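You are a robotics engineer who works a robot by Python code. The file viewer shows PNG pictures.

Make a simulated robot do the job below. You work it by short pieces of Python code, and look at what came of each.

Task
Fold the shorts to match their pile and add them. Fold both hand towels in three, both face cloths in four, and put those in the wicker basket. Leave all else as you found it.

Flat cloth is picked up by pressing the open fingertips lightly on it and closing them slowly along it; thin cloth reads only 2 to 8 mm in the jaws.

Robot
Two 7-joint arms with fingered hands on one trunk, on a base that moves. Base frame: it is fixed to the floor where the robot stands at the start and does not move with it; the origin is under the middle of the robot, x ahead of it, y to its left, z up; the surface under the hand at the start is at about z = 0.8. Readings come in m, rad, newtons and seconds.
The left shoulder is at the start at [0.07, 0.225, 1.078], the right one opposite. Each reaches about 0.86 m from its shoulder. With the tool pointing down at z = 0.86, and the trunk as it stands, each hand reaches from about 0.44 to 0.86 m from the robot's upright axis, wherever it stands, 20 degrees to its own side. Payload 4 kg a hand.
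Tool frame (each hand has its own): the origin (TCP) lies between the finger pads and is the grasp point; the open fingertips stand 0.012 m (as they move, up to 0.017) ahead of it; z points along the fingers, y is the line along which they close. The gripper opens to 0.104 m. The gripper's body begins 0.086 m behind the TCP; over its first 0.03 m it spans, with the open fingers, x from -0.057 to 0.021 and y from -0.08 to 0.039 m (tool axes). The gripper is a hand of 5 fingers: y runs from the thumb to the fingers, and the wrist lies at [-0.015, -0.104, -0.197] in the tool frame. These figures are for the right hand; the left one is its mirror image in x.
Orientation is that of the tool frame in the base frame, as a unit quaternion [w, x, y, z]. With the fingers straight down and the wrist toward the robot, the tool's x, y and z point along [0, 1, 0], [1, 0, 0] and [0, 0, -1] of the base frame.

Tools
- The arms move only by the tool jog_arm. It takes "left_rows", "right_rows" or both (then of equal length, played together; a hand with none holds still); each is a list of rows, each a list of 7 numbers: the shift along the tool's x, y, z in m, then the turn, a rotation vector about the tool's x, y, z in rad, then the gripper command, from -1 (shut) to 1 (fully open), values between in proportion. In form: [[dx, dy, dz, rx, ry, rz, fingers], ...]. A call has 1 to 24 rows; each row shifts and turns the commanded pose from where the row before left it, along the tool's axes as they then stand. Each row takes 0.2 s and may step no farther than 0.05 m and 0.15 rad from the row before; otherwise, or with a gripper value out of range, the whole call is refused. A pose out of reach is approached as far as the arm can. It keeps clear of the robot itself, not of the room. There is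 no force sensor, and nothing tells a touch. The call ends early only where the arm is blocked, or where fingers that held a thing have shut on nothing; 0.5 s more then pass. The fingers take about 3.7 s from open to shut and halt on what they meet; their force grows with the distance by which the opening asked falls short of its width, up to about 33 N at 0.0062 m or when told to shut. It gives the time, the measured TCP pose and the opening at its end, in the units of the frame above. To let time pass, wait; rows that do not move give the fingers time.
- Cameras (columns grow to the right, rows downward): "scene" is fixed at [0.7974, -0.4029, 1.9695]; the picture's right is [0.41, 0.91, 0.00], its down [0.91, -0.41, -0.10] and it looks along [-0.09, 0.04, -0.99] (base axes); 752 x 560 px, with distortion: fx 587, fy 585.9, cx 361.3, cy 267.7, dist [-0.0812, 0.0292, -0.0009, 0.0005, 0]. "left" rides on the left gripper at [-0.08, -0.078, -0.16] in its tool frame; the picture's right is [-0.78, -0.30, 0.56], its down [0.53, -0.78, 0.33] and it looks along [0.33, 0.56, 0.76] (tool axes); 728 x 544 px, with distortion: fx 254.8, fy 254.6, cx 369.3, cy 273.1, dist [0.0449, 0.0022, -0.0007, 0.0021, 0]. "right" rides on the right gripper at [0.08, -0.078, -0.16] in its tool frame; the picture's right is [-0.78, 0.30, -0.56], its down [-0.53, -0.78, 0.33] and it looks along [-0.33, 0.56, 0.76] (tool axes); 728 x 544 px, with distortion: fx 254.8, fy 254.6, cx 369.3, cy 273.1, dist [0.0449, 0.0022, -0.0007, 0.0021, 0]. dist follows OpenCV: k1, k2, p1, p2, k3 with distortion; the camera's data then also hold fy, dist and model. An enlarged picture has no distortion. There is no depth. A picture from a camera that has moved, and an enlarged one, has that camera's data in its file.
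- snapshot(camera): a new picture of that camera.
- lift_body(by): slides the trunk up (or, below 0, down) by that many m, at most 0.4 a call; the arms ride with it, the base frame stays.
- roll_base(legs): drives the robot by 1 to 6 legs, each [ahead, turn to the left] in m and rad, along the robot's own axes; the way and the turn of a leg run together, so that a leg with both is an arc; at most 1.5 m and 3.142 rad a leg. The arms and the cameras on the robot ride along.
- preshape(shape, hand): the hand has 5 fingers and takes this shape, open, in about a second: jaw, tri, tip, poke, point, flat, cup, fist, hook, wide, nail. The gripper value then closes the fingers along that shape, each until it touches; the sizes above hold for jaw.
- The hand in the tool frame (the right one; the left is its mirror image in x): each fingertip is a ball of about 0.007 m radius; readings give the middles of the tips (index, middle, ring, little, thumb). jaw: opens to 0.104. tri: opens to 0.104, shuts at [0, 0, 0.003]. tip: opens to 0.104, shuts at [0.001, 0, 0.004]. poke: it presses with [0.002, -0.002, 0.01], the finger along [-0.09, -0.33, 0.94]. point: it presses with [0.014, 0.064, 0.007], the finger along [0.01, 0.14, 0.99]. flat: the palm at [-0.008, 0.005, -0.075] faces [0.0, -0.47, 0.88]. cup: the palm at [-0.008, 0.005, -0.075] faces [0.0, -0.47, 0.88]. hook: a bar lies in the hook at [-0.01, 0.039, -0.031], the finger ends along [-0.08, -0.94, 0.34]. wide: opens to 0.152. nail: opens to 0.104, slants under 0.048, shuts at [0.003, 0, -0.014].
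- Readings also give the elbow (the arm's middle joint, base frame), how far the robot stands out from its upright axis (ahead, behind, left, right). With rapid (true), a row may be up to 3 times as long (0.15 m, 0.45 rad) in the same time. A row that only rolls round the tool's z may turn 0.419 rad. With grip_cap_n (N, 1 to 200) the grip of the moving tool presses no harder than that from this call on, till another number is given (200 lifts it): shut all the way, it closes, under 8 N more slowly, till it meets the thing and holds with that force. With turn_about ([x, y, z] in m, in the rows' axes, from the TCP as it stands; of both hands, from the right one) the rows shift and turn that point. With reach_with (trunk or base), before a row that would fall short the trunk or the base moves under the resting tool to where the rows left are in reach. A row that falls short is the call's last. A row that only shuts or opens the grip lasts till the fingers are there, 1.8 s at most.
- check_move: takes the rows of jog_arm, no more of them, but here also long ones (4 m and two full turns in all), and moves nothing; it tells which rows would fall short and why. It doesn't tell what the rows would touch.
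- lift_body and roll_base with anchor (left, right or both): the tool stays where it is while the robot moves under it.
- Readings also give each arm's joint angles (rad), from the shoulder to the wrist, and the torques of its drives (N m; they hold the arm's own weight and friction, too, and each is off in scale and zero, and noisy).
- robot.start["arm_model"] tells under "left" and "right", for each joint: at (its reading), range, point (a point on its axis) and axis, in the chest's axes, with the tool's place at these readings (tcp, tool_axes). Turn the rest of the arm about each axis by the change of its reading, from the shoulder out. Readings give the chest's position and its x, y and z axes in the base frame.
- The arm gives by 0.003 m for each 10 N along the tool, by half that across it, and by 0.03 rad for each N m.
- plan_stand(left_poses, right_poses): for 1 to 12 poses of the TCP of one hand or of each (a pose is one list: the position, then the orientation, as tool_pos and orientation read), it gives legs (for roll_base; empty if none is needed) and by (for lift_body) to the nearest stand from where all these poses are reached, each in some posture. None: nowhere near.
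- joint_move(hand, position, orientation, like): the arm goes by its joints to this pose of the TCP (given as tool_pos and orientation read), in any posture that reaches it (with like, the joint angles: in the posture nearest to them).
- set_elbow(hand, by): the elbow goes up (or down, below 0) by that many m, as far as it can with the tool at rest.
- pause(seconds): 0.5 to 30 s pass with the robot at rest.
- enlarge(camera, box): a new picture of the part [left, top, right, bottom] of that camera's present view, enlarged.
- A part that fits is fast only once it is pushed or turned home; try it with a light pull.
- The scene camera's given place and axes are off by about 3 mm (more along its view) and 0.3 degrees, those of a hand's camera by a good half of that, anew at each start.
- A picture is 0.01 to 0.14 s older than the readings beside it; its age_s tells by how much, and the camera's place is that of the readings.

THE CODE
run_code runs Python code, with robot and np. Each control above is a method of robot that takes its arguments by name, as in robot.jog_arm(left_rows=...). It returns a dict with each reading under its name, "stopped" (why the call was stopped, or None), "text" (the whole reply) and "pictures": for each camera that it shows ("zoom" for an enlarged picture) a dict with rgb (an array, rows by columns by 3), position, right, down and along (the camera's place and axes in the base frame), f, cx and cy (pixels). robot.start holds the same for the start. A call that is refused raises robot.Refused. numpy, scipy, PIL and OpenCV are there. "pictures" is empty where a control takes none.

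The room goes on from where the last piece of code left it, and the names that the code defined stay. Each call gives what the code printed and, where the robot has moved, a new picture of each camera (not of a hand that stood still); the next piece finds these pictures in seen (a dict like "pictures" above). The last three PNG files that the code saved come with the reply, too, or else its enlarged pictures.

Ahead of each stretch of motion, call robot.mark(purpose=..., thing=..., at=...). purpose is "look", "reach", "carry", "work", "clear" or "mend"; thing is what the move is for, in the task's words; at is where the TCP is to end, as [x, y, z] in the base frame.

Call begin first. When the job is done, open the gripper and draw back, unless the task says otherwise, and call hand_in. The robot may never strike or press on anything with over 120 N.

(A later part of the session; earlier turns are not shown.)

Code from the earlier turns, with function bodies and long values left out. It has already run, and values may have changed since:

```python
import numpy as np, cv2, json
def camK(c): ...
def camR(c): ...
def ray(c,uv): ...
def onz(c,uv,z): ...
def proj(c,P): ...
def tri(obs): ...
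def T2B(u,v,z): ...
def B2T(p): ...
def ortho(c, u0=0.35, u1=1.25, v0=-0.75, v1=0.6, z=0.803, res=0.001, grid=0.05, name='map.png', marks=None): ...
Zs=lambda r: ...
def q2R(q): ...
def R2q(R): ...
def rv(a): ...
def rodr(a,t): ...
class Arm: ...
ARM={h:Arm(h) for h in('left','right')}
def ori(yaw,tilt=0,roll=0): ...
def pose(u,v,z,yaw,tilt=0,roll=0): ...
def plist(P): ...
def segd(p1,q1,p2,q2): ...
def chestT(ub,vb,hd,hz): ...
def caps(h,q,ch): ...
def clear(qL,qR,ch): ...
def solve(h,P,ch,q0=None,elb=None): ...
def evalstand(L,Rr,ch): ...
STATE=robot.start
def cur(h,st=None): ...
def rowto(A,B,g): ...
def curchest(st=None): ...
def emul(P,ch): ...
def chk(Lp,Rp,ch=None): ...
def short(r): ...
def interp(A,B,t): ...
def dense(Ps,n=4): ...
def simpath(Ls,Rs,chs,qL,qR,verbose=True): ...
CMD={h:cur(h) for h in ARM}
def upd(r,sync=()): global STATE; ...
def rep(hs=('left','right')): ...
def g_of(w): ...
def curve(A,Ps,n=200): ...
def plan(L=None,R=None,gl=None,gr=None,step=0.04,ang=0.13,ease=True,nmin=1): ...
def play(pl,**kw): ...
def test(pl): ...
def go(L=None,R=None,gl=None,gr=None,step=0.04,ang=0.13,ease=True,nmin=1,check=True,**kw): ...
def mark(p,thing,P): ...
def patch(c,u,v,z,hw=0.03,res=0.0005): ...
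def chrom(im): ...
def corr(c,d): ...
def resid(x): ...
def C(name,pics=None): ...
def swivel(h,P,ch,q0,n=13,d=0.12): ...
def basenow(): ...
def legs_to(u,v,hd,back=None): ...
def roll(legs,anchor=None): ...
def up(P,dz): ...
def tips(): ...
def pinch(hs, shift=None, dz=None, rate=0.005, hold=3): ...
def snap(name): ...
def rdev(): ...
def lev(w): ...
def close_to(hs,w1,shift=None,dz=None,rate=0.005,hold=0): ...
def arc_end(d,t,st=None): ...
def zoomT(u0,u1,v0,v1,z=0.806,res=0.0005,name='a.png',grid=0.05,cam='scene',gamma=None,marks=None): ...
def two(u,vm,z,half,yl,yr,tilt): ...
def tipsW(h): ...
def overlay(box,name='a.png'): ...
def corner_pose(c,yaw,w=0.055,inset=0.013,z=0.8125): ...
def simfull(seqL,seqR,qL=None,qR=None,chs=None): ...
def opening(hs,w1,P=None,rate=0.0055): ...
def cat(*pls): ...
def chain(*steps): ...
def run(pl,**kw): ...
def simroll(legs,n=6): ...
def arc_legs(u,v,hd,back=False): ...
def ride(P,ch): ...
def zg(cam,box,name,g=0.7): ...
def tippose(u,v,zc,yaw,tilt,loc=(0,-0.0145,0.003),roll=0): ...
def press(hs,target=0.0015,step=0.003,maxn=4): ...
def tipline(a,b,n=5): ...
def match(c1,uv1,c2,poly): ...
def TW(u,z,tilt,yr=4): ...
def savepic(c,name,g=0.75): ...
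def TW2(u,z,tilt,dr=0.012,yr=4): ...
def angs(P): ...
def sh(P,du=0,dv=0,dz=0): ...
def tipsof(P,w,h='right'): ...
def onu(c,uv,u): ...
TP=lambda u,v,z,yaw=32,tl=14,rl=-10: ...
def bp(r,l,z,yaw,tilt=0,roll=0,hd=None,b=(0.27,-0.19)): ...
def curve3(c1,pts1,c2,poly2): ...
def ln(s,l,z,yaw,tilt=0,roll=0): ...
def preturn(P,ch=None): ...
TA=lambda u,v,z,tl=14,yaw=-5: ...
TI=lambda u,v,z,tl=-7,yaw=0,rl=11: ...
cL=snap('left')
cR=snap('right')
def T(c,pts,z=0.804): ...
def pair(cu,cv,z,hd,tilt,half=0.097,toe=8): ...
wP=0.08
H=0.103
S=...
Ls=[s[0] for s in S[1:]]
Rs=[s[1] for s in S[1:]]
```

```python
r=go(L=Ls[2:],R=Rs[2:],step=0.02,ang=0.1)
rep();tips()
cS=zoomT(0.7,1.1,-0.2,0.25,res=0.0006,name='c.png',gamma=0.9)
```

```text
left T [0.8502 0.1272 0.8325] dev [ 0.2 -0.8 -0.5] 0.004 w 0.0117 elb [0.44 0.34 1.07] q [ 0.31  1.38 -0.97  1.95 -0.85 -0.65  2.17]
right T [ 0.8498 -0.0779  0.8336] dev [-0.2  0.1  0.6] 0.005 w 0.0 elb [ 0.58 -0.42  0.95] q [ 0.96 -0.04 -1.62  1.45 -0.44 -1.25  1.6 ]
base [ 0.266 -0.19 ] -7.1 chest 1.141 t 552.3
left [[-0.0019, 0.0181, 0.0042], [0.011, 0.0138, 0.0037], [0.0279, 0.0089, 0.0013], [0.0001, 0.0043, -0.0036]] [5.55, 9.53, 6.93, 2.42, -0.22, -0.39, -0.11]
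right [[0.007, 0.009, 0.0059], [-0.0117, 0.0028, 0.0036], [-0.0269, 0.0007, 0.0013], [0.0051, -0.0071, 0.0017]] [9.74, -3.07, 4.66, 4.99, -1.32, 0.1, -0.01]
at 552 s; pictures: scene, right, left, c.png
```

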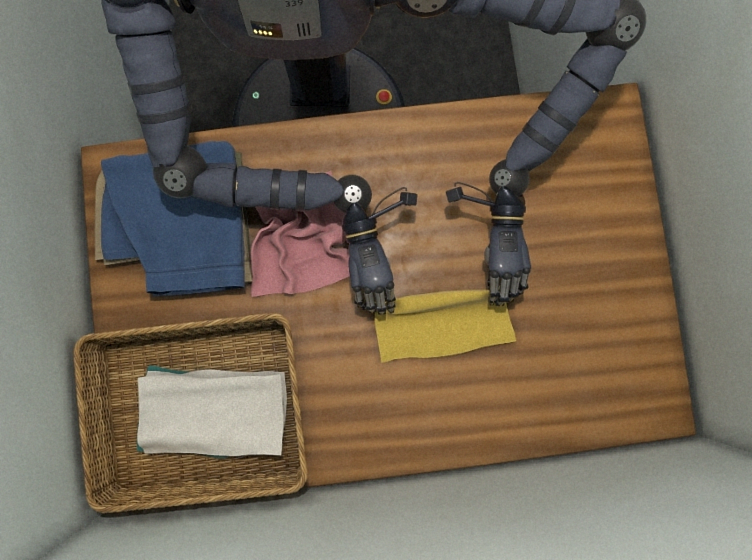

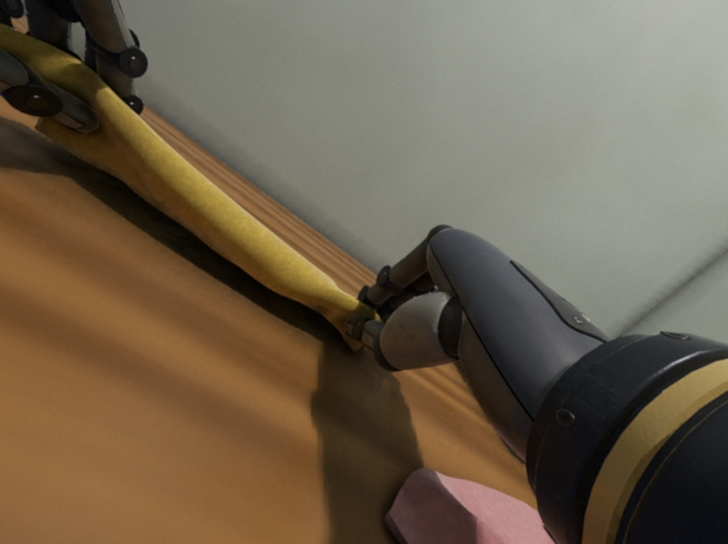

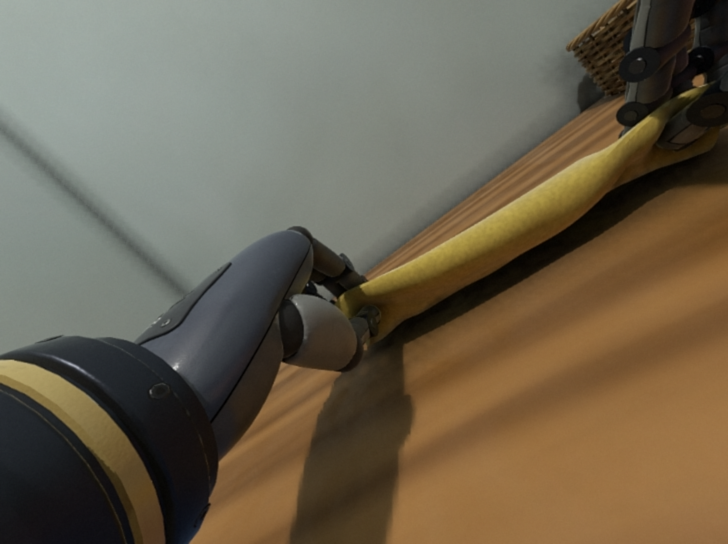

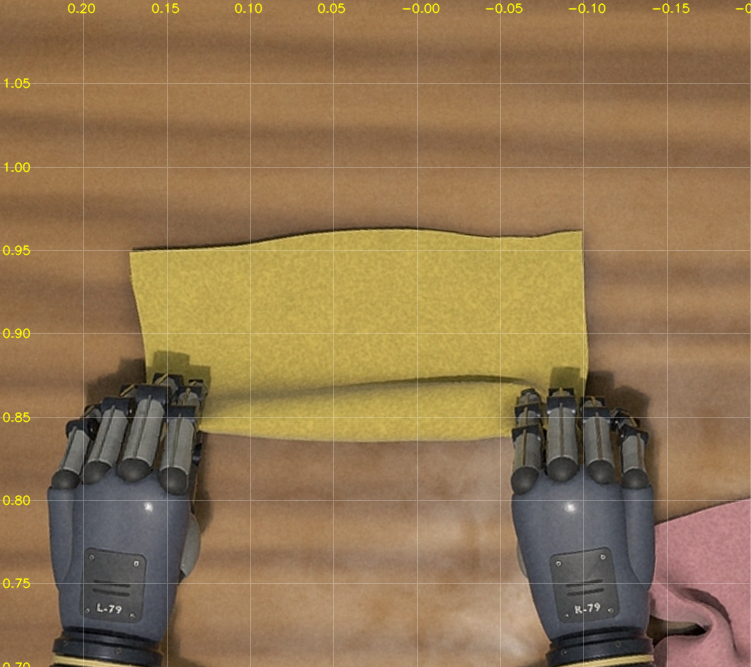

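```python
A1=pair(0.835,0.025,0.833,0,42,H);A2=pair(0.785,0.025,0.838,0,40,H+0.003);A3=pair(0.765,0.025,0.89,0,30,H+0.02)
print(short(chk([A1[0],A2[0],A3[0]],[A1[1],A2[1],A3[1]])));simfull([A1[0],A2[0],A3[0]],[A1[1],A2[1],A3[1]])
print(tipsof(A1[1],0.04),tipsof(A2[1],0.04))
mark('clear','yellow face cloth',A3[1])
r=run(chain(lambda:opening(['left','right'],0.04,{'left':A1[0],'right':A1[1]}),lambda:plan(L=[A2[0],A3[0]],R=[A2[1],A3[1]],step=0.016)))
rep()
cS=zoomT(0.7,1.1,-0.2,0.25,res=0.0006,name='c.png',gamma=0.9)
```

```text
every row is in reach
left fingertips at the last pose, as n
0 err 0.0 arm/wall/body [0.04 0.12 0.19] eL [0.44 0.34 1.07] eR [ 0.58 -0.42  0.95] [ 0.3  1.4 -1.   1.9 -0.9 -0.6  2.2] [ 1.  -0.  -1.6  1.4 -0.4 -1.3  1.6]
1 err 0.0 arm/wall/body [0.04 0.12 0.19] eL [0.43 0.34 1.08] eR [ 0.57 -0.43  0.95] [ 0.3  1.4 -1.   2.  -0.9 -0.7  2.2] [ 0.9 -0.  -1.6  1.5 -0.4 -1.3  1.6]
2 err 0.0 arm/wall/body [0.04 0.11 0.15] eL [0.42 0.35 1.12] eR [ 0.57 -0.43  0.94] [ 0.2  1.5 -1.   2.1 -0.9 -0.8  2.3] [ 0.9  0.  -1.7  1.7 -0.4 -1.4  1.5]
3 err 0.0 arm/wall/body [0.06 0.11 0.15] eL [0.4  0.35 1.21] eR [ 0.58 -0.45  0.96] [ 0.2  1.8 -0.9  2.3 -0.6 -0.6  2.2] [ 1.   0.  -1.5  1.9 -0.2 -1.6  1.4]
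{'thumb': [0.816, -0.081, 0.812], 'index': [0.857, -0.069, 0.848], 'mid': [0.859, -0.086, 0.848], 'ring': [0.86, -0.103, 0.852], 'cam': [0.66, -0.022, 0.9], 'wrist': [0.63, -0.122, 0.91]} {'thumb': [0.766, -0.084, 0.818], 'index': [0.807, -0.072, 0.852], 'mid': [0.81, -0.089, 0.852], 'ring': [0.81, -0.106, 0.856], 'cam': [0.613, -0.024, 0.91], 'wrist': [0.583, -0.125, 0.922]}
left T [0.7654 0.1479 0.8893] dev [ 0.4 -0.1 -0.7] 0.004 w 0.0393 elb [0.4  0.35 1.2 ] q [ 0.24  1.81 -0.94  2.28 -0.56 -0.62  2.18]
right T [ 0.7654 -0.0986  0.891 ] dev [ 0.4 -0.6  1. ] 0.006 w 0.0384 elb [ 0.58 -0.45  0.96] q [ 0.98  0.03 -1.5   1.87 -0.15 -1.58  1.35]
base [ 0.266 -0.19 ] -7.1 chest 1.141 t 555.7
at 556 s; pictures: scene, right, left, c.png
```

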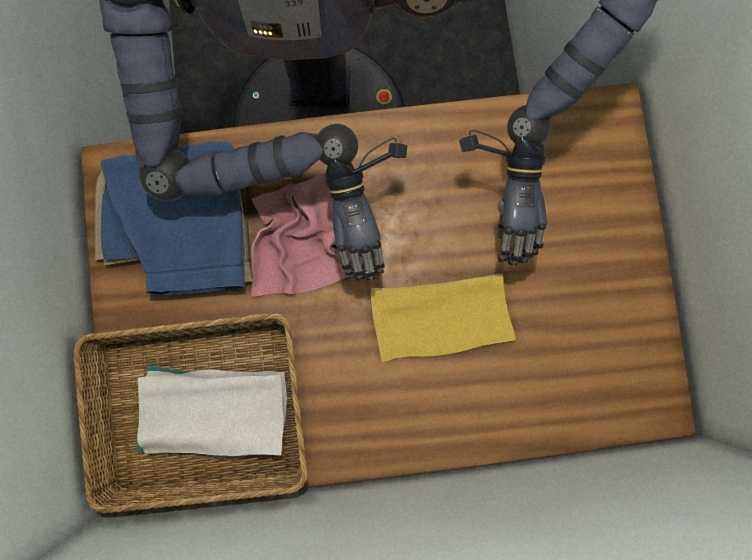

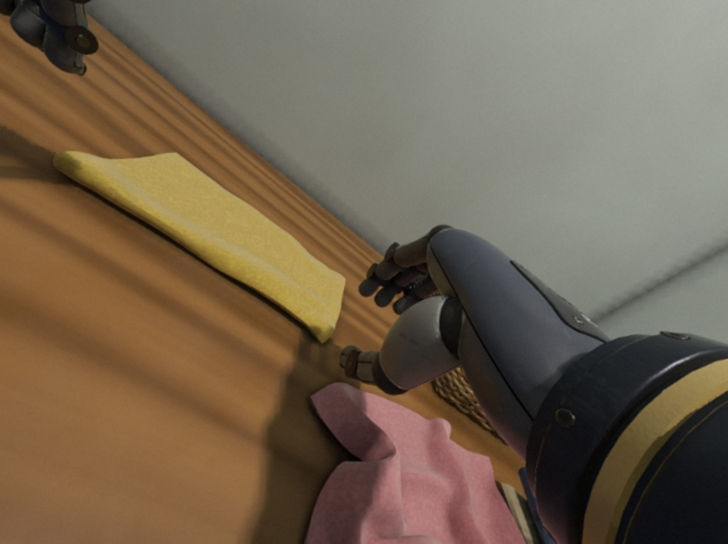

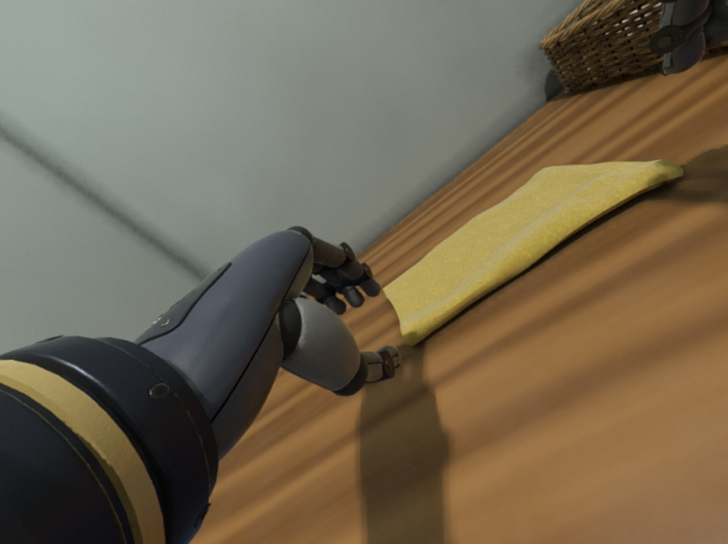

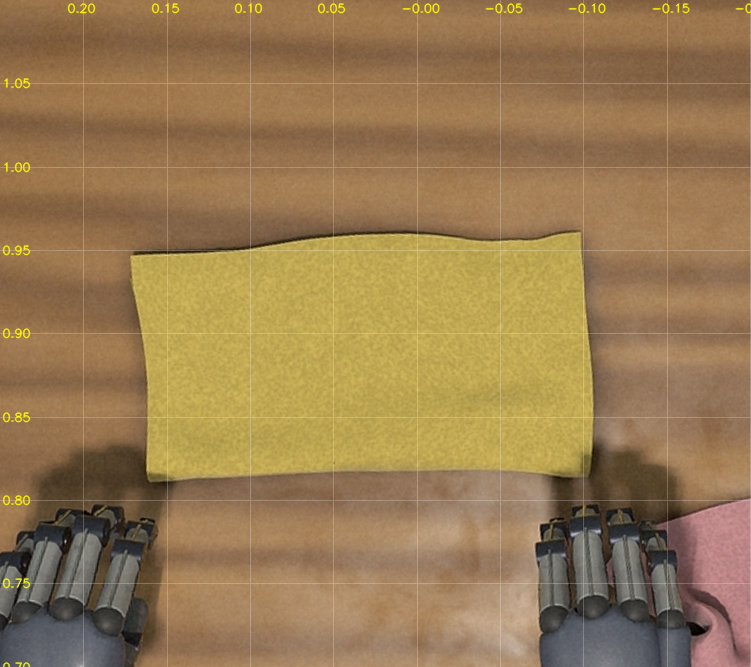

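```python
wQ=0.09
Q0=pose(0.886,0.031,0.8165,-88,lev(wQ)+0.5)
Lw=[pose(0.82,0.10,0.92,-45,15),up(Q0,0.03),Q0,pose(0.89,0.01,0.91,-80,8),pose(0.96,-0.15,1.03,-50,22),pose(1.06,-0.33,1.01,-18,33),pose(1.085,-0.365,0.955,-10,35),pose(1.045,-0.365,0.91,-8,32),pose(1.0,-0.365,0.88,-8,30)]
for park in [pose(0.80,-0.25,1.28,10,30),pose(0.78,-0.36,1.25,5,40),pose(0.72,-0.42,1.15,0,45)]:
    m=interp(CMD['right'],park,0.5)
    Rw=[m,park]+[park]*(len(Lw)-2)
    print(short(chk(Lw,Rw)));simfull(Lw,Rw);print()
cS=zoomT(0.5,0.9,-0.42,-0.02,res=0.0005,name='c.png',gamma=0.9)
```

```text
every row is in reach
left fingertips at the last pose, as n
0 err 0.0 arm/wall/body [0.08 0.11 0.15] eL [0.4  0.35 1.21] eR [ 0.58 -0.45  0.96] [ 0.2  1.8 -0.9  2.3 -0.6 -0.6  2.2] [ 1.   0.  -1.5  1.9 -0.2 -1.6  1.4]
1 err 0.0 arm/wall/body [0.11 0.11 0.16] eL [0.48 0.32 1.24] eR [ 0.62 -0.49  1.05] [-0.5  2.   0.   1.9 -0.3  0.3  1.9] [ 1.3  0.1 -1.1  2.1  0.3 -1.8  1.1]
2 err 0.044 arm/wall/body [0.24 0.13 0.19] eL [0.64 0.17 1.24] eR [ 0.63 -0.51  1.17] [-1.1  2.5  0.3  1.2  0.2  0.9  1.2] [ 1.6  0.2 -0.7  1.8  0.7 -1.8  0.8]
3 err 0.085 arm/wall/body [0.3  0.13 0.24] eL [0.64 0.18 1.24] eR [ 0.63 -0.51  1.17] [-1.1  2.5  0.3  1.2  0.3  0.9  1.1] [ 1.6  0.2 -0.7  1.8  0.7 -1.8  0.8]
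4 err 0.051 arm/wall/body [0.3  0.13 0.24] eL [0.63 0.18 1.26] eR [ 0.63 -0.51  1.17] [-1.   2.5  0.3  1.3  0.3  0.9  1.3] [ 1.6  0.2 -0.7  1.8  0.7 -1.8  0.8]
5 err 0.027 arm/wall/body [0.18 0.13 0.24] eL [0.62 0.17 1.29] eR [ 0.63 -0.51  1.17] [-1.   2.5  0.7  1.5 -0.   0.2  2.1] [ 1.6  0.2 -0.7  1.8  0.7 -1.8  0.8]
6 err 0.343 arm/wall/body [0.13 0.13 0.24] eL [0.64 0.17 1.25] eR [ 0.63 -0.51  1.17] [-1.1  2.5  1.1  1.4  0.5 -0.8  1.8] [ 1.6  0.2 -0.7  1.8  0.7 -1.8  0.8]
7 err 0.462 arm/wall/body [0.15 0.13 0.24] eL [0.64 0.17 1.25] eR [ 0.63 -0.51  1.17] [-1.1  2.5  1.   1.4  0.4 -1.   2.1] [ 1.6  0.2 -0.7  1.8  0.7 -1.8  0.8]
8 err 0.463 arm/wall/body [0.16 0.13 0.24] eL [0.64 0.17 1.25] eR [ 0.63 -0.51  1.17] [-1.1  2.5  1.   1.5  0.4 -1.2  2.2] [ 1.6  0.2 -0.7  1.8  0.7 -1.8  0.8]
9 err 0.46 arm/wall/body [0.14 0.13 0.24] eL [0.64 0.17 1.25] eR [ 0.63 -0.51  1.17] [-1.1  2.5  1.   1.6  0.4 -1.2  2.2] [ 1.6  0.2 -0.7  1.8  0.7 -1.8  0.8]

every row is in reach
left fingertips at the last pose, as n
0 err 0.0 arm/wall/body [0.08 0.11 0.15] eL [0.4  0.35 1.21] eR [ 0.58 -0.45  0.96] [ 0.2  1.8 -0.9  2.3 -0.6 -0.6  2.2] [ 1.   0.  -1.5  1.9 -0.2 -1.6  1.4]
1 err 0.0 arm/wall/body [0.12 0.1  0.15] eL [0.48 0.32 1.24] eR [ 0.6  -0.55  1.04] [-0.5  2.   0.   1.9 -0.3  0.3  1.9] [ 1.2  0.3 -1.1  2.2  0.2 -1.7  1.1]
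2 err 0.044 arm/wall/body [0.26 0.02 0.17] eL [0.64 0.17 1.24] eR [ 0.57 -0.62  1.13] [-1.1  2.5  0.3  1.2  0.2  0.9  1.2] [ 1.5  0.6 -0.7  2.2  0.7 -1.7  0.9]
3 err 0.085 arm/wall/body [0.34 0.02 0.22] eL [0.64 0.18 1.24] eR [ 0.57 -0.62  1.13] [-1.1  2.5  0.3  1.2  0.3  0.9  1.1] [ 1.5  0.6 -0.7  2.2  0.7 -1.7  0.9]
4 err 0.051 arm/wall/body [0.34 0.02 0.22] eL [0.63 0.18 1.26] eR [ 0.57 -0.62  1.13] [-1.   2.5  0.3  1.3  0.3  0.9  1.3] [ 1.5  0.6 -0.7  2.2  0.7 -1.7  0.9]
5 err 0.027 arm/wall/body [0.26 0.02 0.22] eL [0.62 0.17 1.29] eR [ 0.57 -0.62  1.13] [-1.   2.5  0.7  1.5 -0.   0.2  2.1] [ 1.5  0.6 -0.7  2.2  0.7 -1.7  0.9]
6 err 0.343 arm/wall/body [0.21 0.02 0.22] eL [0.64 0.17 1.25] eR [ 0.57 -0.62  1.13] [-1.1  2.5  1.1  1.4  0.5 -0.8  1.8] [ 1.5  0.6 -0.7  2.2  0.7 -1.7  0.9]
7 err 0.462 arm/wall/body [0.24 0.02 0.22] eL [0.64 0.17 1.25] eR [ 0.57 -0.62  1.13] [-1.1  2.5  1.   1.4  0.4 -1.   2.1] [ 1.5  0.6 -0.7  2.2  0.7 -1.7  0.9]
8 err 0.463 arm/wall/body [0.25 0.02 0.22] eL [0.64 0.17 1.25] eR [ 0.57 -0.62  1.13] [-1.1  2.5  1.   1.5  0.4 -1.2  2.2] [ 1.5  0.6 -0.7  2.2  0.7 -1.7  0.9]
9 err 0.46 arm/wall/body [0.23 0.02 0.22] eL [0.64 0.17 1.25] eR [ 0.57 -0.62  1.13] [-1.1  2.5  1.   1.6  0.4 -1.2  2.2] [ 1.5  0.6 -0.7  2.2  0.7 -1.7  0.9]

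right: row 2, 3, 4, 5, 6, 7, 8, 9 (row 2: joint 4 at its end (1 is at the shoulder); short by 0.139 m and 0.087 rad; the last pose is in reach with the trunk
0 err 0.0 arm/wall/body [0.08 0.11 0.15] eL [0.4  0.35 1.21] eR [ 0.58 -0.45  0.96] [ 0.2  1.8 -0.9  2.3 -0.6 -0.6  2.2] [ 1.   0.  -1.5  1.9 -0.2 -1.6  1.4]
1 err 0.0 arm/wall/body [0.13 0.06 0.13] eL [0.48 0.32 1.24] eR [ 0.57 -0.58  1.01] [-0.5  2.   0.   1.9 -0.3  0.3  1.9] [ 1.1  0.4 -1.3  2.4 -0.  -1.7  1.2]
2 err 0.055 arm/wall/body [ 0.25 -0.07  0.13] eL [0.64 0.17 1.24] eR [ 0.45 -0.71  1.09] [-1.1  2.5  0.3  1.2  0.2  0.9  1.2] [ 1.2  1.  -0.8  2.5  0.5 -1.5  1.2]
3 err 0.085 arm/wall/body [ 0.34 -0.07  0.19] eL [0.64 0.18 1.24] eR [ 0.45 -0.71  1.09] [-1.1  2.5  0.3  1.2  0.3  0.9  1.1] [ 1.2  1.  -0.8  2.5  0.5 -1.5  1.2]
4 err 0.055 arm/wall/body [ 0.34 -0.07  0.19] eL [0.63 0.18 1.26] eR [ 0.45 -0.71  1.09] [-1.   2.5  0.3  1.3  0.3  0.9  1.3] [ 1.2  1.  -0.8  2.5  0.5 -1.5  1.2]
5 err 0.055 arm/wall/body [ 0.31 -0.07  0.19] eL [0.62 0.17 1.29] eR [ 0.45 -0.71  1.09] [-1.   2.5  0.7  1.5 -0.   0.2  2.1] [ 1.2  1.  -0.8  2.5  0.5 -1.5  1.2]
6 err 0.343 arm/wall/body [ 0.29 -0.07  0.19] eL [0.64 0.17 1.25] eR [ 0.45 -0.71  1.09] [-1.1  2.5  1.1  1.4  0.5 -0.8  1.8] [ 1.2  1.  -0.8  2.5  0.5 -1.5  1.2]
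7 err 0.462 arm/wall/body [ 0.34 -0.07  0.19] eL [0.64 0.17 1.25] eR [ 0.45 -0.71  1.09] [-1.1  2.5  1.   1.4  0.4 -1.   2.1] [ 1.2  1.  -0.8  2.5  0.5 -1.5  1.2]
8 err 0.463 arm/wall/body [ 0.34 -0.07  0.19] eL [0.64 0.17 1.25] eR [ 0.45 -0.71  1.09] [-1.1  2.5  1.   1.5  0.4 -1.2  2.2] [ 1.2  1.  -0.8  2.5  0.5 -1.5  1.1]
9 err 0.46 arm/wall/body [ 0.31 -0.07  0.19] eL [0.64 0.17 1.25] eR [ 0.45 -0.71  1.09] [-1.1  2.5  1.   1.6  0.4 -1.2  2.2] [ 1.2  1.  -0.8  2.5  0.5 -1.5  1.1]
at 556 s; pictures: scene, c.png
```

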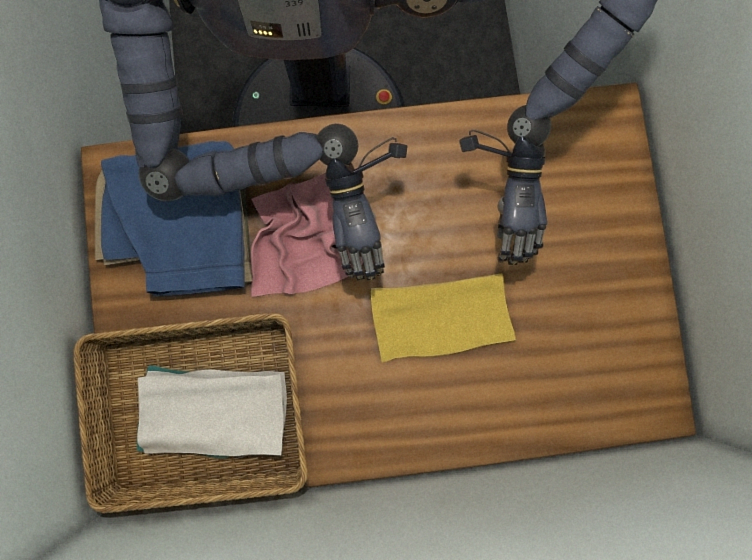

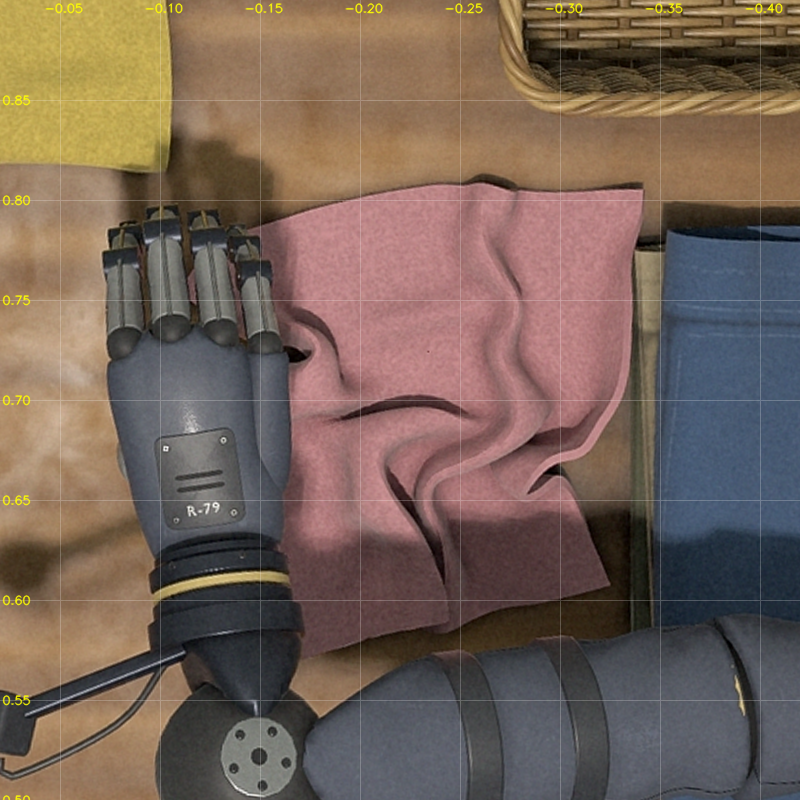

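```python
park=pose(0.80,-0.25,1.28,10,30)
qL=np.array(STATE['left_joint angles'])
for s in swivel('left',CMD['left'],curchest(),qL,n=12,d=0.15): print(s[0],s[1].round(2),s[2].round(2),round(s[3],2))
print(ARM['left'].rng.round(2).tolist())
Lw=[pose(0.87,0.12,0.89,-10,22),pose(0.89,0.07,0.875,-45,8),up(Q0,0.03),Q0]
simfull(Lw,[interp(CMD['right'],park,0.5)]+[park]*3)
```

```text
-11 [ 1.41  1.78 -1.95  2.29 -0.27 -0.51  1.72] [0.35 0.36 1.14] 0.23
-10 [ 1.31  1.77 -1.86  2.29 -0.3  -0.52  1.77] [0.36 0.36 1.15] 0.23
-9 [ 1.2   1.77 -1.77  2.29 -0.33 -0.53  1.81] [0.36 0.36 1.15] 0.23
-8 [ 1.09  1.76 -1.67  2.29 -0.35 -0.53  1.85] [0.36 0.36 1.16] 0.23
-7 [ 0.99  1.76 -1.58  2.29 -0.38 -0.54  1.89] [0.37 0.35 1.16] 0.23
-6 [ 0.88  1.76 -1.49  2.29 -0.4  -0.55  1.93] [0.37 0.35 1.17] 0.23
-5 [ 0.77  1.77 -1.39  2.29 -0.43 -0.56  1.97] [0.38 0.35 1.18] 0.23
-4 [ 0.66  1.77 -1.3   2.29 -0.45 -0.57  2.  ] [0.38 0.35 1.18] 0.23
-3 [ 0.56  1.78 -1.21  2.29 -0.48 -0.58  2.04] [0.38 0.35 1.19] 0.23
-2 [ 0.45  1.79 -1.11  2.29 -0.5  -0.59  2.09] [0.39 0.35 1.19] 0.23
-1 [ 0.34  1.8  -1.02  2.29 -0.53 -0.61  2.13] [0.39 0.35 1.2 ] 0.23
0 [ 0.24  1.82 -0.94  2.29 -0.55 -0.62  2.18] [0.4  0.35 1.21] 0.23
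0 [ 0.24  1.82 -0.94  2.29 -0.55 -0.62  2.18] [0.4  0.35 1.21] 0.23
1 [ 0.13  1.84 -0.85  2.29 -0.58 -0.64  2.23] [0.41 0.34 1.21] 0.23
2 [ 0.03  1.87 -0.77  2.29 -0.61 -0.66  2.29] [0.41 0.34 1.22] 0.23
3 [-0.07  1.9  -0.7   2.29 -0.64 -0.69  2.35] [0.42 0.34 1.23] 0.23
4 [-0.17  1.94 -0.64  2.29 -0.67 -0.73  2.42] [0.44 0.33 1.25] 0.23
5 [-0.26  1.99 -0.59  2.29 -0.7  -0.77  2.49] [0.45 0.32 1.26] 0.23
6 [-0.35  2.05 -0.55  2.29 -0.73 -0.82  2.57] [0.46 0.31 1.27] 0.23
7 [-0.43  2.12 -0.52  2.29 -0.75 -0.88  2.66] [0.48 0.3  1.28] 0.23
8 [-0.51  2.2  -0.5   2.29 -0.77 -0.94  2.74] [0.5  0.28 1.29] 0.23
9 [-0.58  2.27 -0.49  2.29 -0.78 -1.    2.82] [0.52 0.26 1.3 ] 0.18
10 [-0.64  2.36 -0.49  2.29 -0.78 -1.07  2.9 ] [0.54 0.24 1.31] 0.1
11 [-0.7   2.44 -0.5   2.29 -0.78 -1.14  2.98] [0.56 0.22 1.32] 0.02
[[-1.15, 2.97], [-0.4, 2.57], [-2.57, 2.57], [0.03, 2.51], [-2.86, 2.86], [-2.01, 2.01], [-3.0, 3.0]]
0 err 0.0 arm/wall/body [0.08 0.11 0.15] eL [0.4  0.35 1.21] eR [ 0.58 -0.45  0.96] [ 0.2  1.8 -0.9  2.3 -0.6 -0.6  2.2] [ 1.   0.  -1.5  1.9 -0.2 -1.6  1.4]
1 err 0.0 arm/wall/body [0.1  0.11 0.16] eL [0.45 0.33 1.06] eR [ 0.62 -0.49  1.05] [ 0.3  1.3 -0.5  2.   0.6 -0.6  0.8] [ 1.3  0.1 -1.1  2.1  0.3 -1.8  1.1]
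2 err 0.0 arm/wall/body [0.24 0.13 0.19] eL [0.52 0.29 1.04] eR [ 0.63 -0.51  1.17] [ 0.8  1.1 -0.8  1.6  1.5 -0.9 -0.4] [ 1.6  0.2 -0.7  1.8  0.7 -1.8  0.8]
3 err 0.0 arm/wall/body [0.34 0.13 0.24] eL [0.6  0.22 1.02] eR [ 0.63 -0.51  1.17] [ 1.   0.8 -0.9  1.2  1.7 -1.4 -1.2] [ 1.6  0.2 -0.7  1.8  0.7 -1.8  0.8]
4 err 0.0 arm/wall/body [0.34 0.13 0.24] eL [0.6  0.22 1.01] eR [ 0.63 -0.51  1.17] [ 1.   0.8 -0.9  1.1  1.7 -1.4 -1.3] [ 1.6  0.2 -0.7  1.8  0.7 -1.8  0.8]
at 556 s; pictures: none, as the robot has not moved
```

```python
Lw=[pose(0.87,0.12,0.89,-10,22),pose(0.89,0.07,0.875,-45,8),up(Q0,0.03),Q0,pose(0.89,0.01,0.91,-80,8),pose(0.96,-0.15,1.03,-50,22),pose(1.06,-0.33,1.01,-18,33),pose(1.085,-0.365,0.955,-10,35),pose(1.045,-0.365,0.91,-8,32),pose(1.0,-0.365,0.88,-8,30)]
for park in [pose(0.80,-0.25,1.28,10,30),pose(0.76,-0.24,1.2,10,15),pose(0.66,-0.22,0.88,10,10),pose(0.62,-0.2,0.9,30,0)]:
    m=interp(CMD['right'],park,0.5)
    Rw=[m,park]+[park]*(len(Lw)-2)
    print(short(chk(Lw,Rw)));simfull(Lw,Rw);print()
```

```text
every row is in reach
left fingertips at the last pose, as n
0 err 0.0 arm/wall/body [0.08 0.11 0.15] eL [0.4  0.35 1.21] eR [ 0.58 -0.45  0.96] [ 0.2  1.8 -0.9  2.3 -0.6 -0.6  2.2] [ 1.   0.  -1.5  1.9 -0.2 -1.6  1.4]
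1 err 0.0 arm/wall/body [0.1  0.11 0.16] eL [0.45 0.33 1.06] eR [ 0.62 -0.49  1.05] [ 0.3  1.3 -0.5  2.   0.6 -0.6  0.8] [ 1.3  0.1 -1.1  2.1  0.3 -1.8  1.1]
2 err 0.0 arm/wall/body [0.24 0.13 0.19] eL [0.52 0.29 1.04] eR [ 0.63 -0.51  1.17] [ 0.8  1.1 -0.8  1.6  1.5 -0.9 -0.4] [ 1.6  0.2 -0.7  1.8  0.7 -1.8  0.8]
3 err 0.0 arm/wall/body [0.34 0.13 0.24] eL [0.6  0.22 1.02] eR [ 0.63 -0.51  1.17] [ 1.   0.8 -0.9  1.2  1.7 -1.4 -1.2] [ 1.6  0.2 -0.7  1.8  0.7 -1.8  0.8]
4 err 0.0 arm/wall/body [0.34 0.13 0.24] eL [0.6  0.22 1.01] eR [ 0.63 -0.51  1.17] [ 1.   0.8 -0.9  1.1  1.7 -1.4 -1.3] [ 1.6  0.2 -0.7  1.8  0.7 -1.8  0.8]
5 err 0.0 arm/wall/body [0.34 0.13 0.24] eL [0.59 0.24 1.03] eR [ 0.63 -0.51  1.17] [ 1.   0.9 -0.8  1.3  1.8 -1.4 -1. ] [ 1.6  0.2 -0.7  1.8  0.7 -1.8  0.8]
6 err 0.0 arm/wall/body [0.17 0.13 0.24] eL [0.64 0.18 1.05] eR [ 0.63 -0.51  1.17] [ 1.2  0.6 -0.9  1.5  1.3 -1.  -0.1] [ 1.6  0.2 -0.7  1.8  0.7 -1.8  0.8]
7 err 0.0 arm/wall/body [0.12 0.13 0.24] eL [ 0.68 -0.03  1.05] eR [ 0.63 -0.51  1.17] [ 1.3  0.  -1.   0.9  0.2 -0.8  0.8] [ 1.6  0.2 -0.7  1.8  0.7 -1.8  0.8]
8 err 0.0 arm/wall/body [0.13 0.13 0.22] eL [ 0.65 -0.12  1.07] eR [ 0.63 -0.51  1.17] [ 1.3 -0.3 -1.   0.4 -0.1 -0.6  1.1] [ 1.6  0.2 -0.7  1.8  0.7 -1.8  0.8]
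9 err 0.0 arm/wall/body [0.18 0.13 0.22] eL [ 0.65 -0.09  1.02] eR [ 0.63 -0.51  1.17] [ 1.2 -0.2 -1.1  0.7 -0.2 -0.8  1.2] [ 1.6  0.2 -0.7  1.8  0.7 -1.8  0.8]
10 err 0.0 arm/wall/body [0.21 0.13 0.22] eL [ 0.64 -0.07  0.99] eR [ 0.63 -0.51  1.17] [ 1.1 -0.1 -1.1  0.9 -0.2 -1.   1.2] [ 1.6  0.2 -0.7  1.8  0.7 -1.8  0.8]

every row is in reach
left fingertips at the last pose, as n
0 err 0.0 arm/wall/body [0.08 0.11 0.15] eL [0.4  0.35 1.21] eR [ 0.58 -0.45  0.96] [ 0.2  1.8 -0.9  2.3 -0.6 -0.6  2.2] [ 1.   0.  -1.5  1.9 -0.2 -1.6  1.4]
1 err 0.0 arm/wall/body [0.1  0.11 0.15] eL [0.45 0.33 1.06] eR [ 0.61 -0.48  1.03] [ 0.3  1.3 -0.5  2.   0.6 -0.6  0.8] [ 1.2  0.1 -1.1  2.1  0.3 -1.8  1.1]
2 err 0.0 arm/wall/body [0.23 0.13 0.19] eL [0.52 0.29 1.04] eR [ 0.63 -0.51  1.15] [ 0.8  1.1 -0.8  1.6  1.5 -0.9 -0.4] [ 1.6  0.2 -0.8  1.9  0.8 -2.   0.9]
3 err 0.0 arm/wall/body [0.31 0.13 0.23] eL [0.6  0.22 1.02] eR [ 0.63 -0.51  1.15] [ 1.   0.8 -0.9  1.2  1.7 -1.4 -1.2] [ 1.6  0.2 -0.8  1.9  0.8 -2.   0.9]
4 err 0.0 arm/wall/body [0.31 0.13 0.23] eL [0.6  0.22 1.01] eR [ 0.63 -0.51  1.15] [ 1.   0.8 -0.9  1.1  1.7 -1.4 -1.3] [ 1.6  0.2 -0.8  1.9  0.8 -2.   0.9]
5 err 0.0 arm/wall/body [0.31 0.13 0.23] eL [0.59 0.24 1.03] eR [ 0.63 -0.51  1.15] [ 1.   0.9 -0.8  1.3  1.8 -1.4 -1. ] [ 1.6  0.2 -0.8  1.9  0.8 -2.   0.9]
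6 err 0.0 arm/wall/body [0.12 0.13 0.23] eL [0.64 0.18 1.05] eR [ 0.63 -0.51  1.15] [ 1.2  0.6 -0.9  1.5  1.3 -1.  -0.1] [ 1.6  0.2 -0.8  1.9  0.8 -2.   0.9]
7 err 0.0 arm/wall/body [0.06 0.13 0.23] eL [ 0.68 -0.03  1.05] eR [ 0.63 -0.51  1.15] [ 1.3  0.  -1.   0.9  0.2 -0.8  0.8] [ 1.6  0.2 -0.8  1.9  0.8 -2.   0.9]
8 err 0.0 arm/wall/body [0.07 0.13 0.22] eL [ 0.65 -0.12  1.07] eR [ 0.63 -0.51  1.15] [ 1.3 -0.3 -1.   0.4 -0.1 -0.6  1.1] [ 1.6  0.2 -0.8  1.9  0.8 -2.   0.9]
9 err 0.0 arm/wall/body [0.09 0.13 0.22] eL [ 0.65 -0.09  1.02] eR [ 0.63 -0.51  1.15] [ 1.2 -0.2 -1.1  0.7 -0.2 -0.8  1.2] [ 1.6  0.2 -0.8  1.9  0.8 -2.   0.9]
10 err 0.0 arm/wall/body [0.13 0.13 0.22] eL [ 0.64 -0.07  0.99] eR [ 0.63 -0.51  1.15] [ 1.1 -0.1 -1.1  0.9 -0.2 -1.   1.2] [ 1.6  0.2 -0.8  1.9  0.8 -2.   0.9]

every row is in reach
left fingertips at the last pose, as n
0 err 0.0 arm/wall/body [0.08 0.11 0.15] eL [0.4  0.35 1.21] eR [ 0.58 -0.45  0.96] [ 0.2  1.8 -0.9  2.3 -0.6 -0.6  2.2] [ 1.   0.  -1.5  1.9 -0.2 -1.6  1.4]
1 err 0.0 arm/wall/body [0.09 0.11 0.13] eL [0.45 0.33 1.06] eR [ 0.57 -0.5   0.95] [ 0.3  1.3 -0.5  2.   0.6 -0.6  0.8] [ 0.9  0.2 -1.4  2.1  0.  -1.7  1.3]
2 err 0.0 arm/wall/body [0.2  0.09 0.11] eL [0.52 0.29 1.04] eR [ 0.54 -0.55  0.95] [ 0.8  1.1 -0.8  1.6  1.5 -0.9 -0.4] [ 0.9  0.4 -1.4  2.3  0.2 -1.8  1.3]
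3 err 0.0 arm/wall/body [0.2  0.09 0.11] eL [0.6  0.22 1.02] eR [ 0.54 -0.55  0.95] [ 1.   0.8 -0.9  1.2  1.7 -1.4 -1.2] [ 0.9  0.4 -1.4  2.3  0.2 -1.8  1.3]
4 err 0.0 arm/wall/body [0.2  0.09 0.11] eL [0.6  0.22 1.01] eR [ 0.54 -0.55  0.95] [ 1.   0.8 -0.9  1.1  1.7 -1.4 -1.3] [ 0.9  0.4 -1.4  2.3  0.2 -1.8  1.3]
5 err 0.0 arm/wall/body [0.2  0.09 0.11] eL [0.59 0.24 1.03] eR [ 0.54 -0.55  0.95] [ 1.   0.9 -0.8  1.3  1.8 -1.4 -1. ] [ 0.9  0.4 -1.4  2.3  0.2 -1.8  1.3]
6 err 0.0 arm/wall/body [0.19 0.09 0.11] eL [0.64 0.18 1.05] eR [ 0.54 -0.55  0.95] [ 1.2  0.6 -0.9  1.5  1.3 -1.  -0.1] [ 0.9  0.4 -1.4  2.3  0.2 -1.8  1.3]
7 err 0.0 arm/wall/body [0.08 0.09 0.11] eL [ 0.68 -0.03  1.05] eR [ 0.54 -0.55  0.95] [ 1.3  0.  -1.   0.9  0.2 -0.8  0.8] [ 0.9  0.4 -1.4  2.3  0.2 -1.8  1.3]
8 err 0.0 arm/wall/body [0.03 0.09 0.11] eL [ 0.65 -0.12  1.07] eR [ 0.54 -0.55  0.95] [ 1.3 -0.3 -1.   0.4 -0.1 -0.6  1.1] [ 0.9  0.4 -1.4  2.3  0.2 -1.8  1.3]
9 err 0.0 arm/wall/body [0.03 0.09 0.11] eL [ 0.65 -0.09  1.02] eR [ 0.54 -0.55  0.95] [ 1.2 -0.2 -1.1  0.7 -0.2 -0.8  1.2] [ 0.9  0.4 -1.4  2.3  0.2 -1.8  1.3]
10 err 0.0 arm/wall/body [0.   0.09 0.11] eL [ 0.64 -0.07  0.99] eR [ 0.54 -0.55  0.95] [ 1.1 -0.1 -1.1  0.9 -0.2 -1.   1.2] [ 0.9  0.4 -1.4  2.3  0.2 -1.8  1.3]

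every row is in reach
left fingertips at the last pose, as n
0 err 0.0 arm/wall/body [0.08 0.11 0.15] eL [0.4  0.35 1.21] eR [ 0.58 -0.45  0.96] [ 0.2  1.8 -0.9  2.3 -0.6 -0.6  2.2] [ 1.   0.  -1.5  1.9 -0.2 -1.6  1.4]
1 err 0.0 arm/wall/body [0.1  0.11 0.13] eL [0.45 0.33 1.06] eR [ 0.57 -0.5   0.96] [ 0.3  1.3 -0.5  2.   0.6 -0.6  0.8] [ 1.   0.2 -1.4  2.2  0.2 -1.6  1.2]
2 err 0.0 arm/wall/body [0.18 0.09 0.11] eL [0.52 0.29 1.04] eR [ 0.56 -0.55  0.98] [ 0.8  1.1 -0.8  1.6  1.5 -0.9 -0.4] [ 1.   0.4 -1.3  2.4  0.6 -1.7  1. ]
3 err 0.0 arm/wall/body [0.18 0.09 0.11] eL [0.6  0.22 1.02] eR [ 0.56 -0.55  0.98] [ 1.   0.8 -0.9  1.2  1.7 -1.4 -1.2] [ 1.   0.4 -1.3  2.4  0.6 -1.7  1. ]
4 err 0.0 arm/wall/body [0.18 0.09 0.11] eL [0.6  0.22 1.01] eR [ 0.56 -0.55  0.98] [ 1.   0.8 -0.9  1.1  1.7 -1.4 -1.3] [ 1.   0.4 -1.3  2.4  0.6 -1.7  1. ]
5 err 0.0 arm/wall/body [0.18 0.09 0.11] eL [0.59 0.24 1.03] eR [ 0.56 -0.55  0.98] [ 1.   0.9 -0.8  1.3  1.8 -1.4 -1. ] [ 1.   0.4 -1.3  2.4  0.6 -1.7  1. ]
6 err 0.0 arm/wall/body [0.17 0.09 0.11] eL [0.64 0.18 1.05] eR [ 0.56 -0.55  0.98] [ 1.2  0.6 -0.9  1.5  1.3 -1.  -0.1] [ 1.   0.4 -1.3  2.4  0.6 -1.7  1. ]
7 err 0.0 arm/wall/body [0.09 0.09 0.11] eL [ 0.68 -0.03  1.05] eR [ 0.56 -0.55  0.98] [ 1.3  0.  -1.   0.9  0.2 -0.8  0.8] [ 1.   0.4 -1.3  2.4  0.6 -1.7  1. ]
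8 err 0.0 arm/wall/body [0.03 0.09 0.11] eL [ 0.65 -0.12  1.07] eR [ 0.56 -0.55  0.98] [ 1.3 -0.3 -1.   0.4 -0.1 -0.6  1.1] [ 1.   0.4 -1.3  2.4  0.6 -1.7  1. ]
9 err 0.0 arm/wall/body [0.01 0.09 0.11] eL [ 0.65 -0.09  1.02] eR [ 0.56 -0.55  0.98] [ 1.2 -0.2 -1.1  0.7 -0.2 -0.8  1.2] [ 1.   0.4 -1.3  2.4  0.6 -1.7  1. ]
10 err 0.0 arm/wall/body [-0.    0.09  0.11] eL [ 0.64 -0.07  0.99] eR [ 0.56 -0.55  0.98] [ 1.1 -0.1 -1.1  0.9 -0.2 -1.   1.2] [ 1.   0.4 -1.3  2.4  0.6 -1.7  1. ]
at 556 s; pictures: scene
```

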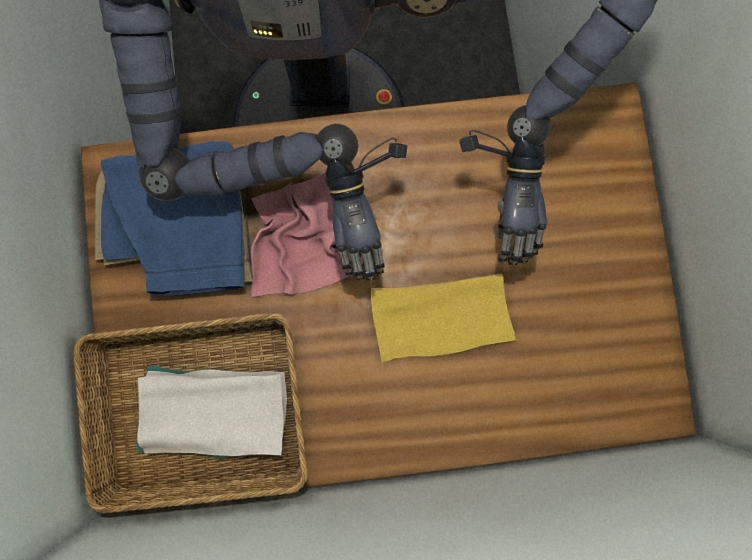

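```python
park=pose(0.80,-0.25,1.28,10,30)
Lw=[pose(0.86,0.125,0.89,-10,22),pose(0.885,0.075,0.875,-45,8),up(Q0,0.028)]
Rw=[pose(0.78,-0.15,1.03,9,30),pose(0.795,-0.21,1.18,10,30),park]
mark('reach','yellow face cloth',Q0)
r=go(L=Lw,R=Rw,gl=g_of(wQ),step=0.04,ang=0.12)
rep()
cL=snap('left');savepic(cL,'a.png',0.7)
```

```text
left T [0.8866 0.0305 0.8446] dev [ 0.6 -0.5  0.1] 0.004 w 0.0909 elb [0.6  0.22 1.02] q [ 0.99  0.79 -0.84  1.16  1.72 -1.43 -1.24]
right T [ 0.8013 -0.25    1.2806] dev [ 1.3 -0.   0.6] 0.004 w 0.0384 elb [ 0.61 -0.54  1.2 ] q [ 1.73  0.29 -0.87  1.83  0.81 -1.72  0.92]
base [ 0.266 -0.19 ] -7.1 chest 1.141 t 559.5
at 559 s; pictures: scene, right, left, a.png
```

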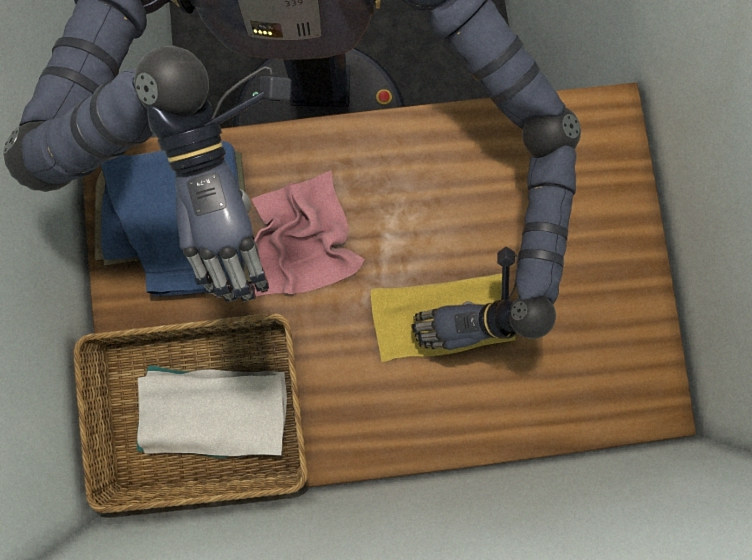

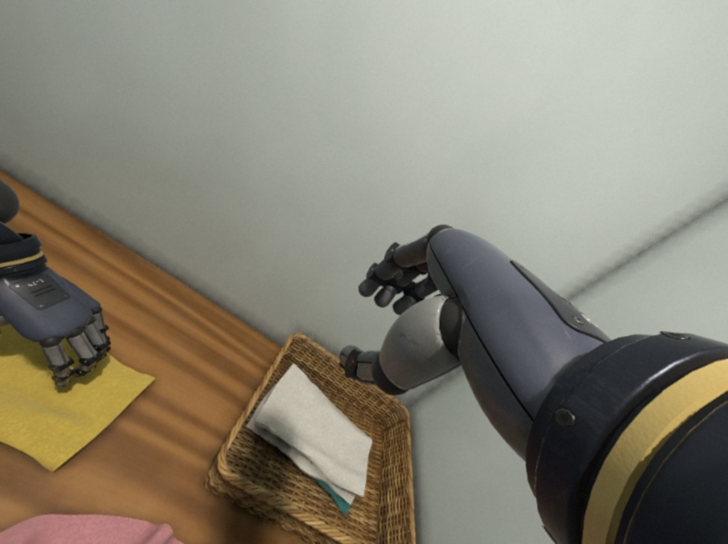

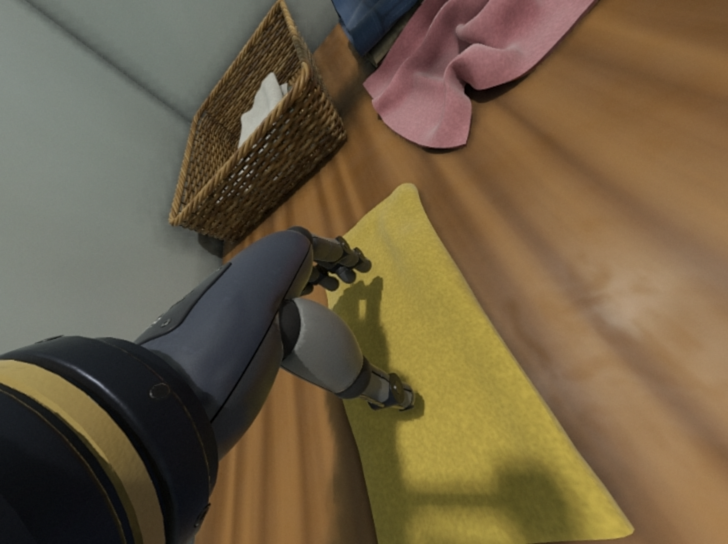

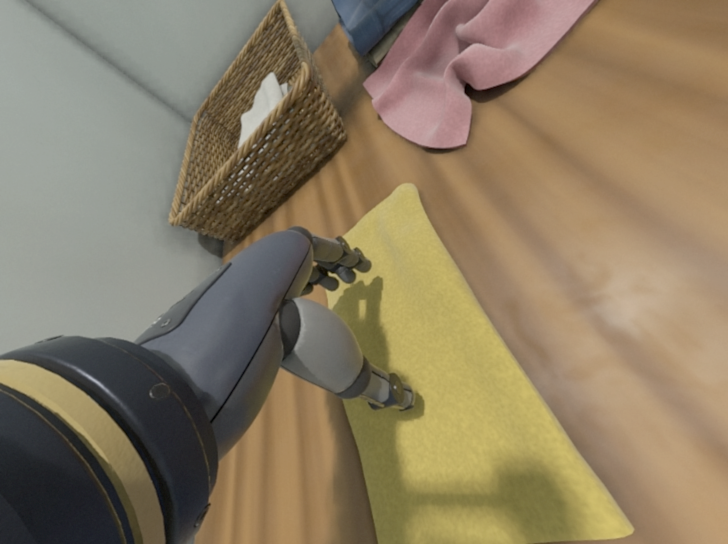

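```python
Cw=[pose(0.89,0.02,0.90,-82,6),pose(0.95,-0.13,1.03,-52,20),pose(1.04,-0.30,1.035,-22,31),pose(1.085,-0.366,0.975,-9,35),pose(1.07,-0.368,0.938,-6,35),pose(1.033,-0.37,0.903,-5,34),pose(0.995,-0.37,0.88,-5,33)]
print(short(chk([Q0]+Cw,None)));simfull([Q0]+Cw,[CMD['right']]*8)
mark('reach','yellow face cloth',Q0)
r=go(L=[Q0],step=0.012)
print(press(['left'],0.0018),B2T(CMD['left'][0]))
mark('work','yellow face cloth',Q0)
r=close_to(['left'],0.0,hold=2)
rep(['left']);tips()
zg('left',[280,200,560,410],'a.png',0.7);
```

```text
every row is in reach
left fingertips at the last pose, as n
0 err 0.0 arm/wall/body [0.34 0.1  0.25] eL [0.6  0.22 1.02] eR [ 0.61 -0.54  1.2 ] [ 1.   0.8 -0.8  1.2  1.7 -1.4 -1.2] [ 1.7  0.3 -0.9  1.8  0.8 -1.7  0.9]
1 err 0.0 arm/wall/body [0.34 0.1  0.25] eL [0.6  0.22 1.01] eR [ 0.61 -0.54  1.2 ] [ 0.9  0.8 -0.8  1.1  1.7 -1.4 -1.3] [ 1.7  0.3 -0.9  1.8  0.8 -1.7  0.9]
2 err 0.0 arm/wall/body [0.34 0.1  0.25] eL [0.59 0.23 1.03] eR [ 0.61 -0.54  1.2 ] [ 1.   0.8 -0.8  1.3  1.8 -1.4 -1.1] [ 1.7  0.3 -0.9  1.8  0.8 -1.7  0.9]
3 err 0.0 arm/wall/body [0.18 0.1  0.25] eL [0.64 0.19 1.06] eR [ 0.61 -0.54  1.2 ] [ 1.2  0.7 -0.8  1.5  1.4 -1.  -0.2] [ 1.7  0.3 -0.9  1.8  0.8 -1.7  0.9]
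4 err 0.0 arm/wall/body [0.09 0.1  0.25] eL [0.68 0.02 1.06] eR [ 0.61 -0.54  1.2 ] [ 1.3  0.1 -1.   1.1  0.4 -0.9  0.7] [ 1.7  0.3 -0.9  1.8  0.8 -1.7  0.9]
5 err 0.0 arm/wall/body [0.11 0.1  0.22] eL [ 0.65 -0.12  1.08] eR [ 0.61 -0.54  1.2 ] [ 1.3 -0.3 -1.   0.4 -0.1 -0.7  1.1] [ 1.7  0.3 -0.9  1.8  0.8 -1.7  0.9]
6 err 0.0 arm/wall/body [0.16 0.1  0.22] eL [ 0.65 -0.12  1.06] eR [ 0.61 -0.54  1.2 ] [ 1.3 -0.3 -1.1  0.5 -0.2 -0.8  1.2] [ 1.7  0.3 -0.9  1.8  0.8 -1.7  0.9]
7 err 0.0 arm/wall/body [0.19 0.1  0.22] eL [ 0.65 -0.09  1.02] eR [ 0.61 -0.54  1.2 ] [ 1.1 -0.2 -1.1  0.7 -0.2 -0.9  1.3] [ 1.7  0.3 -0.9  1.8  0.8 -1.7  0.9]
8 err 0.0 arm/wall/body [0.22 0.1  0.21] eL [ 0.64 -0.07  0.99] eR [ 0.61 -0.54  1.2 ] [ 1.1 -0.1 -1.2  0.9 -0.3 -1.   1.3] [ 1.7  0.3 -0.9  1.8  0.8 -1.7  0.9]
{'left': np.float64(0.0017)} [0.886   0.031   0.81581]
left T [0.8863 0.0303 0.8172] dev [ 0.3 -0.7  1.4] 0.004 w 0.0126 elb [0.59 0.22 1.  ] q [ 0.93  0.77 -0.81  1.1   1.75 -1.4  -1.32]
base [ 0.266 -0.19 ] -7.1 chest 1.141 t 565.7
left [[-0.0034, 0.0172, 0.0045], [0.0121, 0.0156, 0.0046], [0.0283, 0.0132, 0.0009], [-0.0005, -0.0069, 0.0016]] [10.78, 4.53, 5.7, 3.34, 0.39, 0.27, -0.09]
right [[0.0057, 0.0272, 0.0038], [-0.011, 0.0273, 0.0043], [-0.0268, 0.0288, 0.0006], [-0.0003, -0.0281, 0.0025]] [10.42, 0.23, 4.98, -0.35, -1.06, 0.82, -0.07]
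at 566 s; pictures: scene, left, a.png
```

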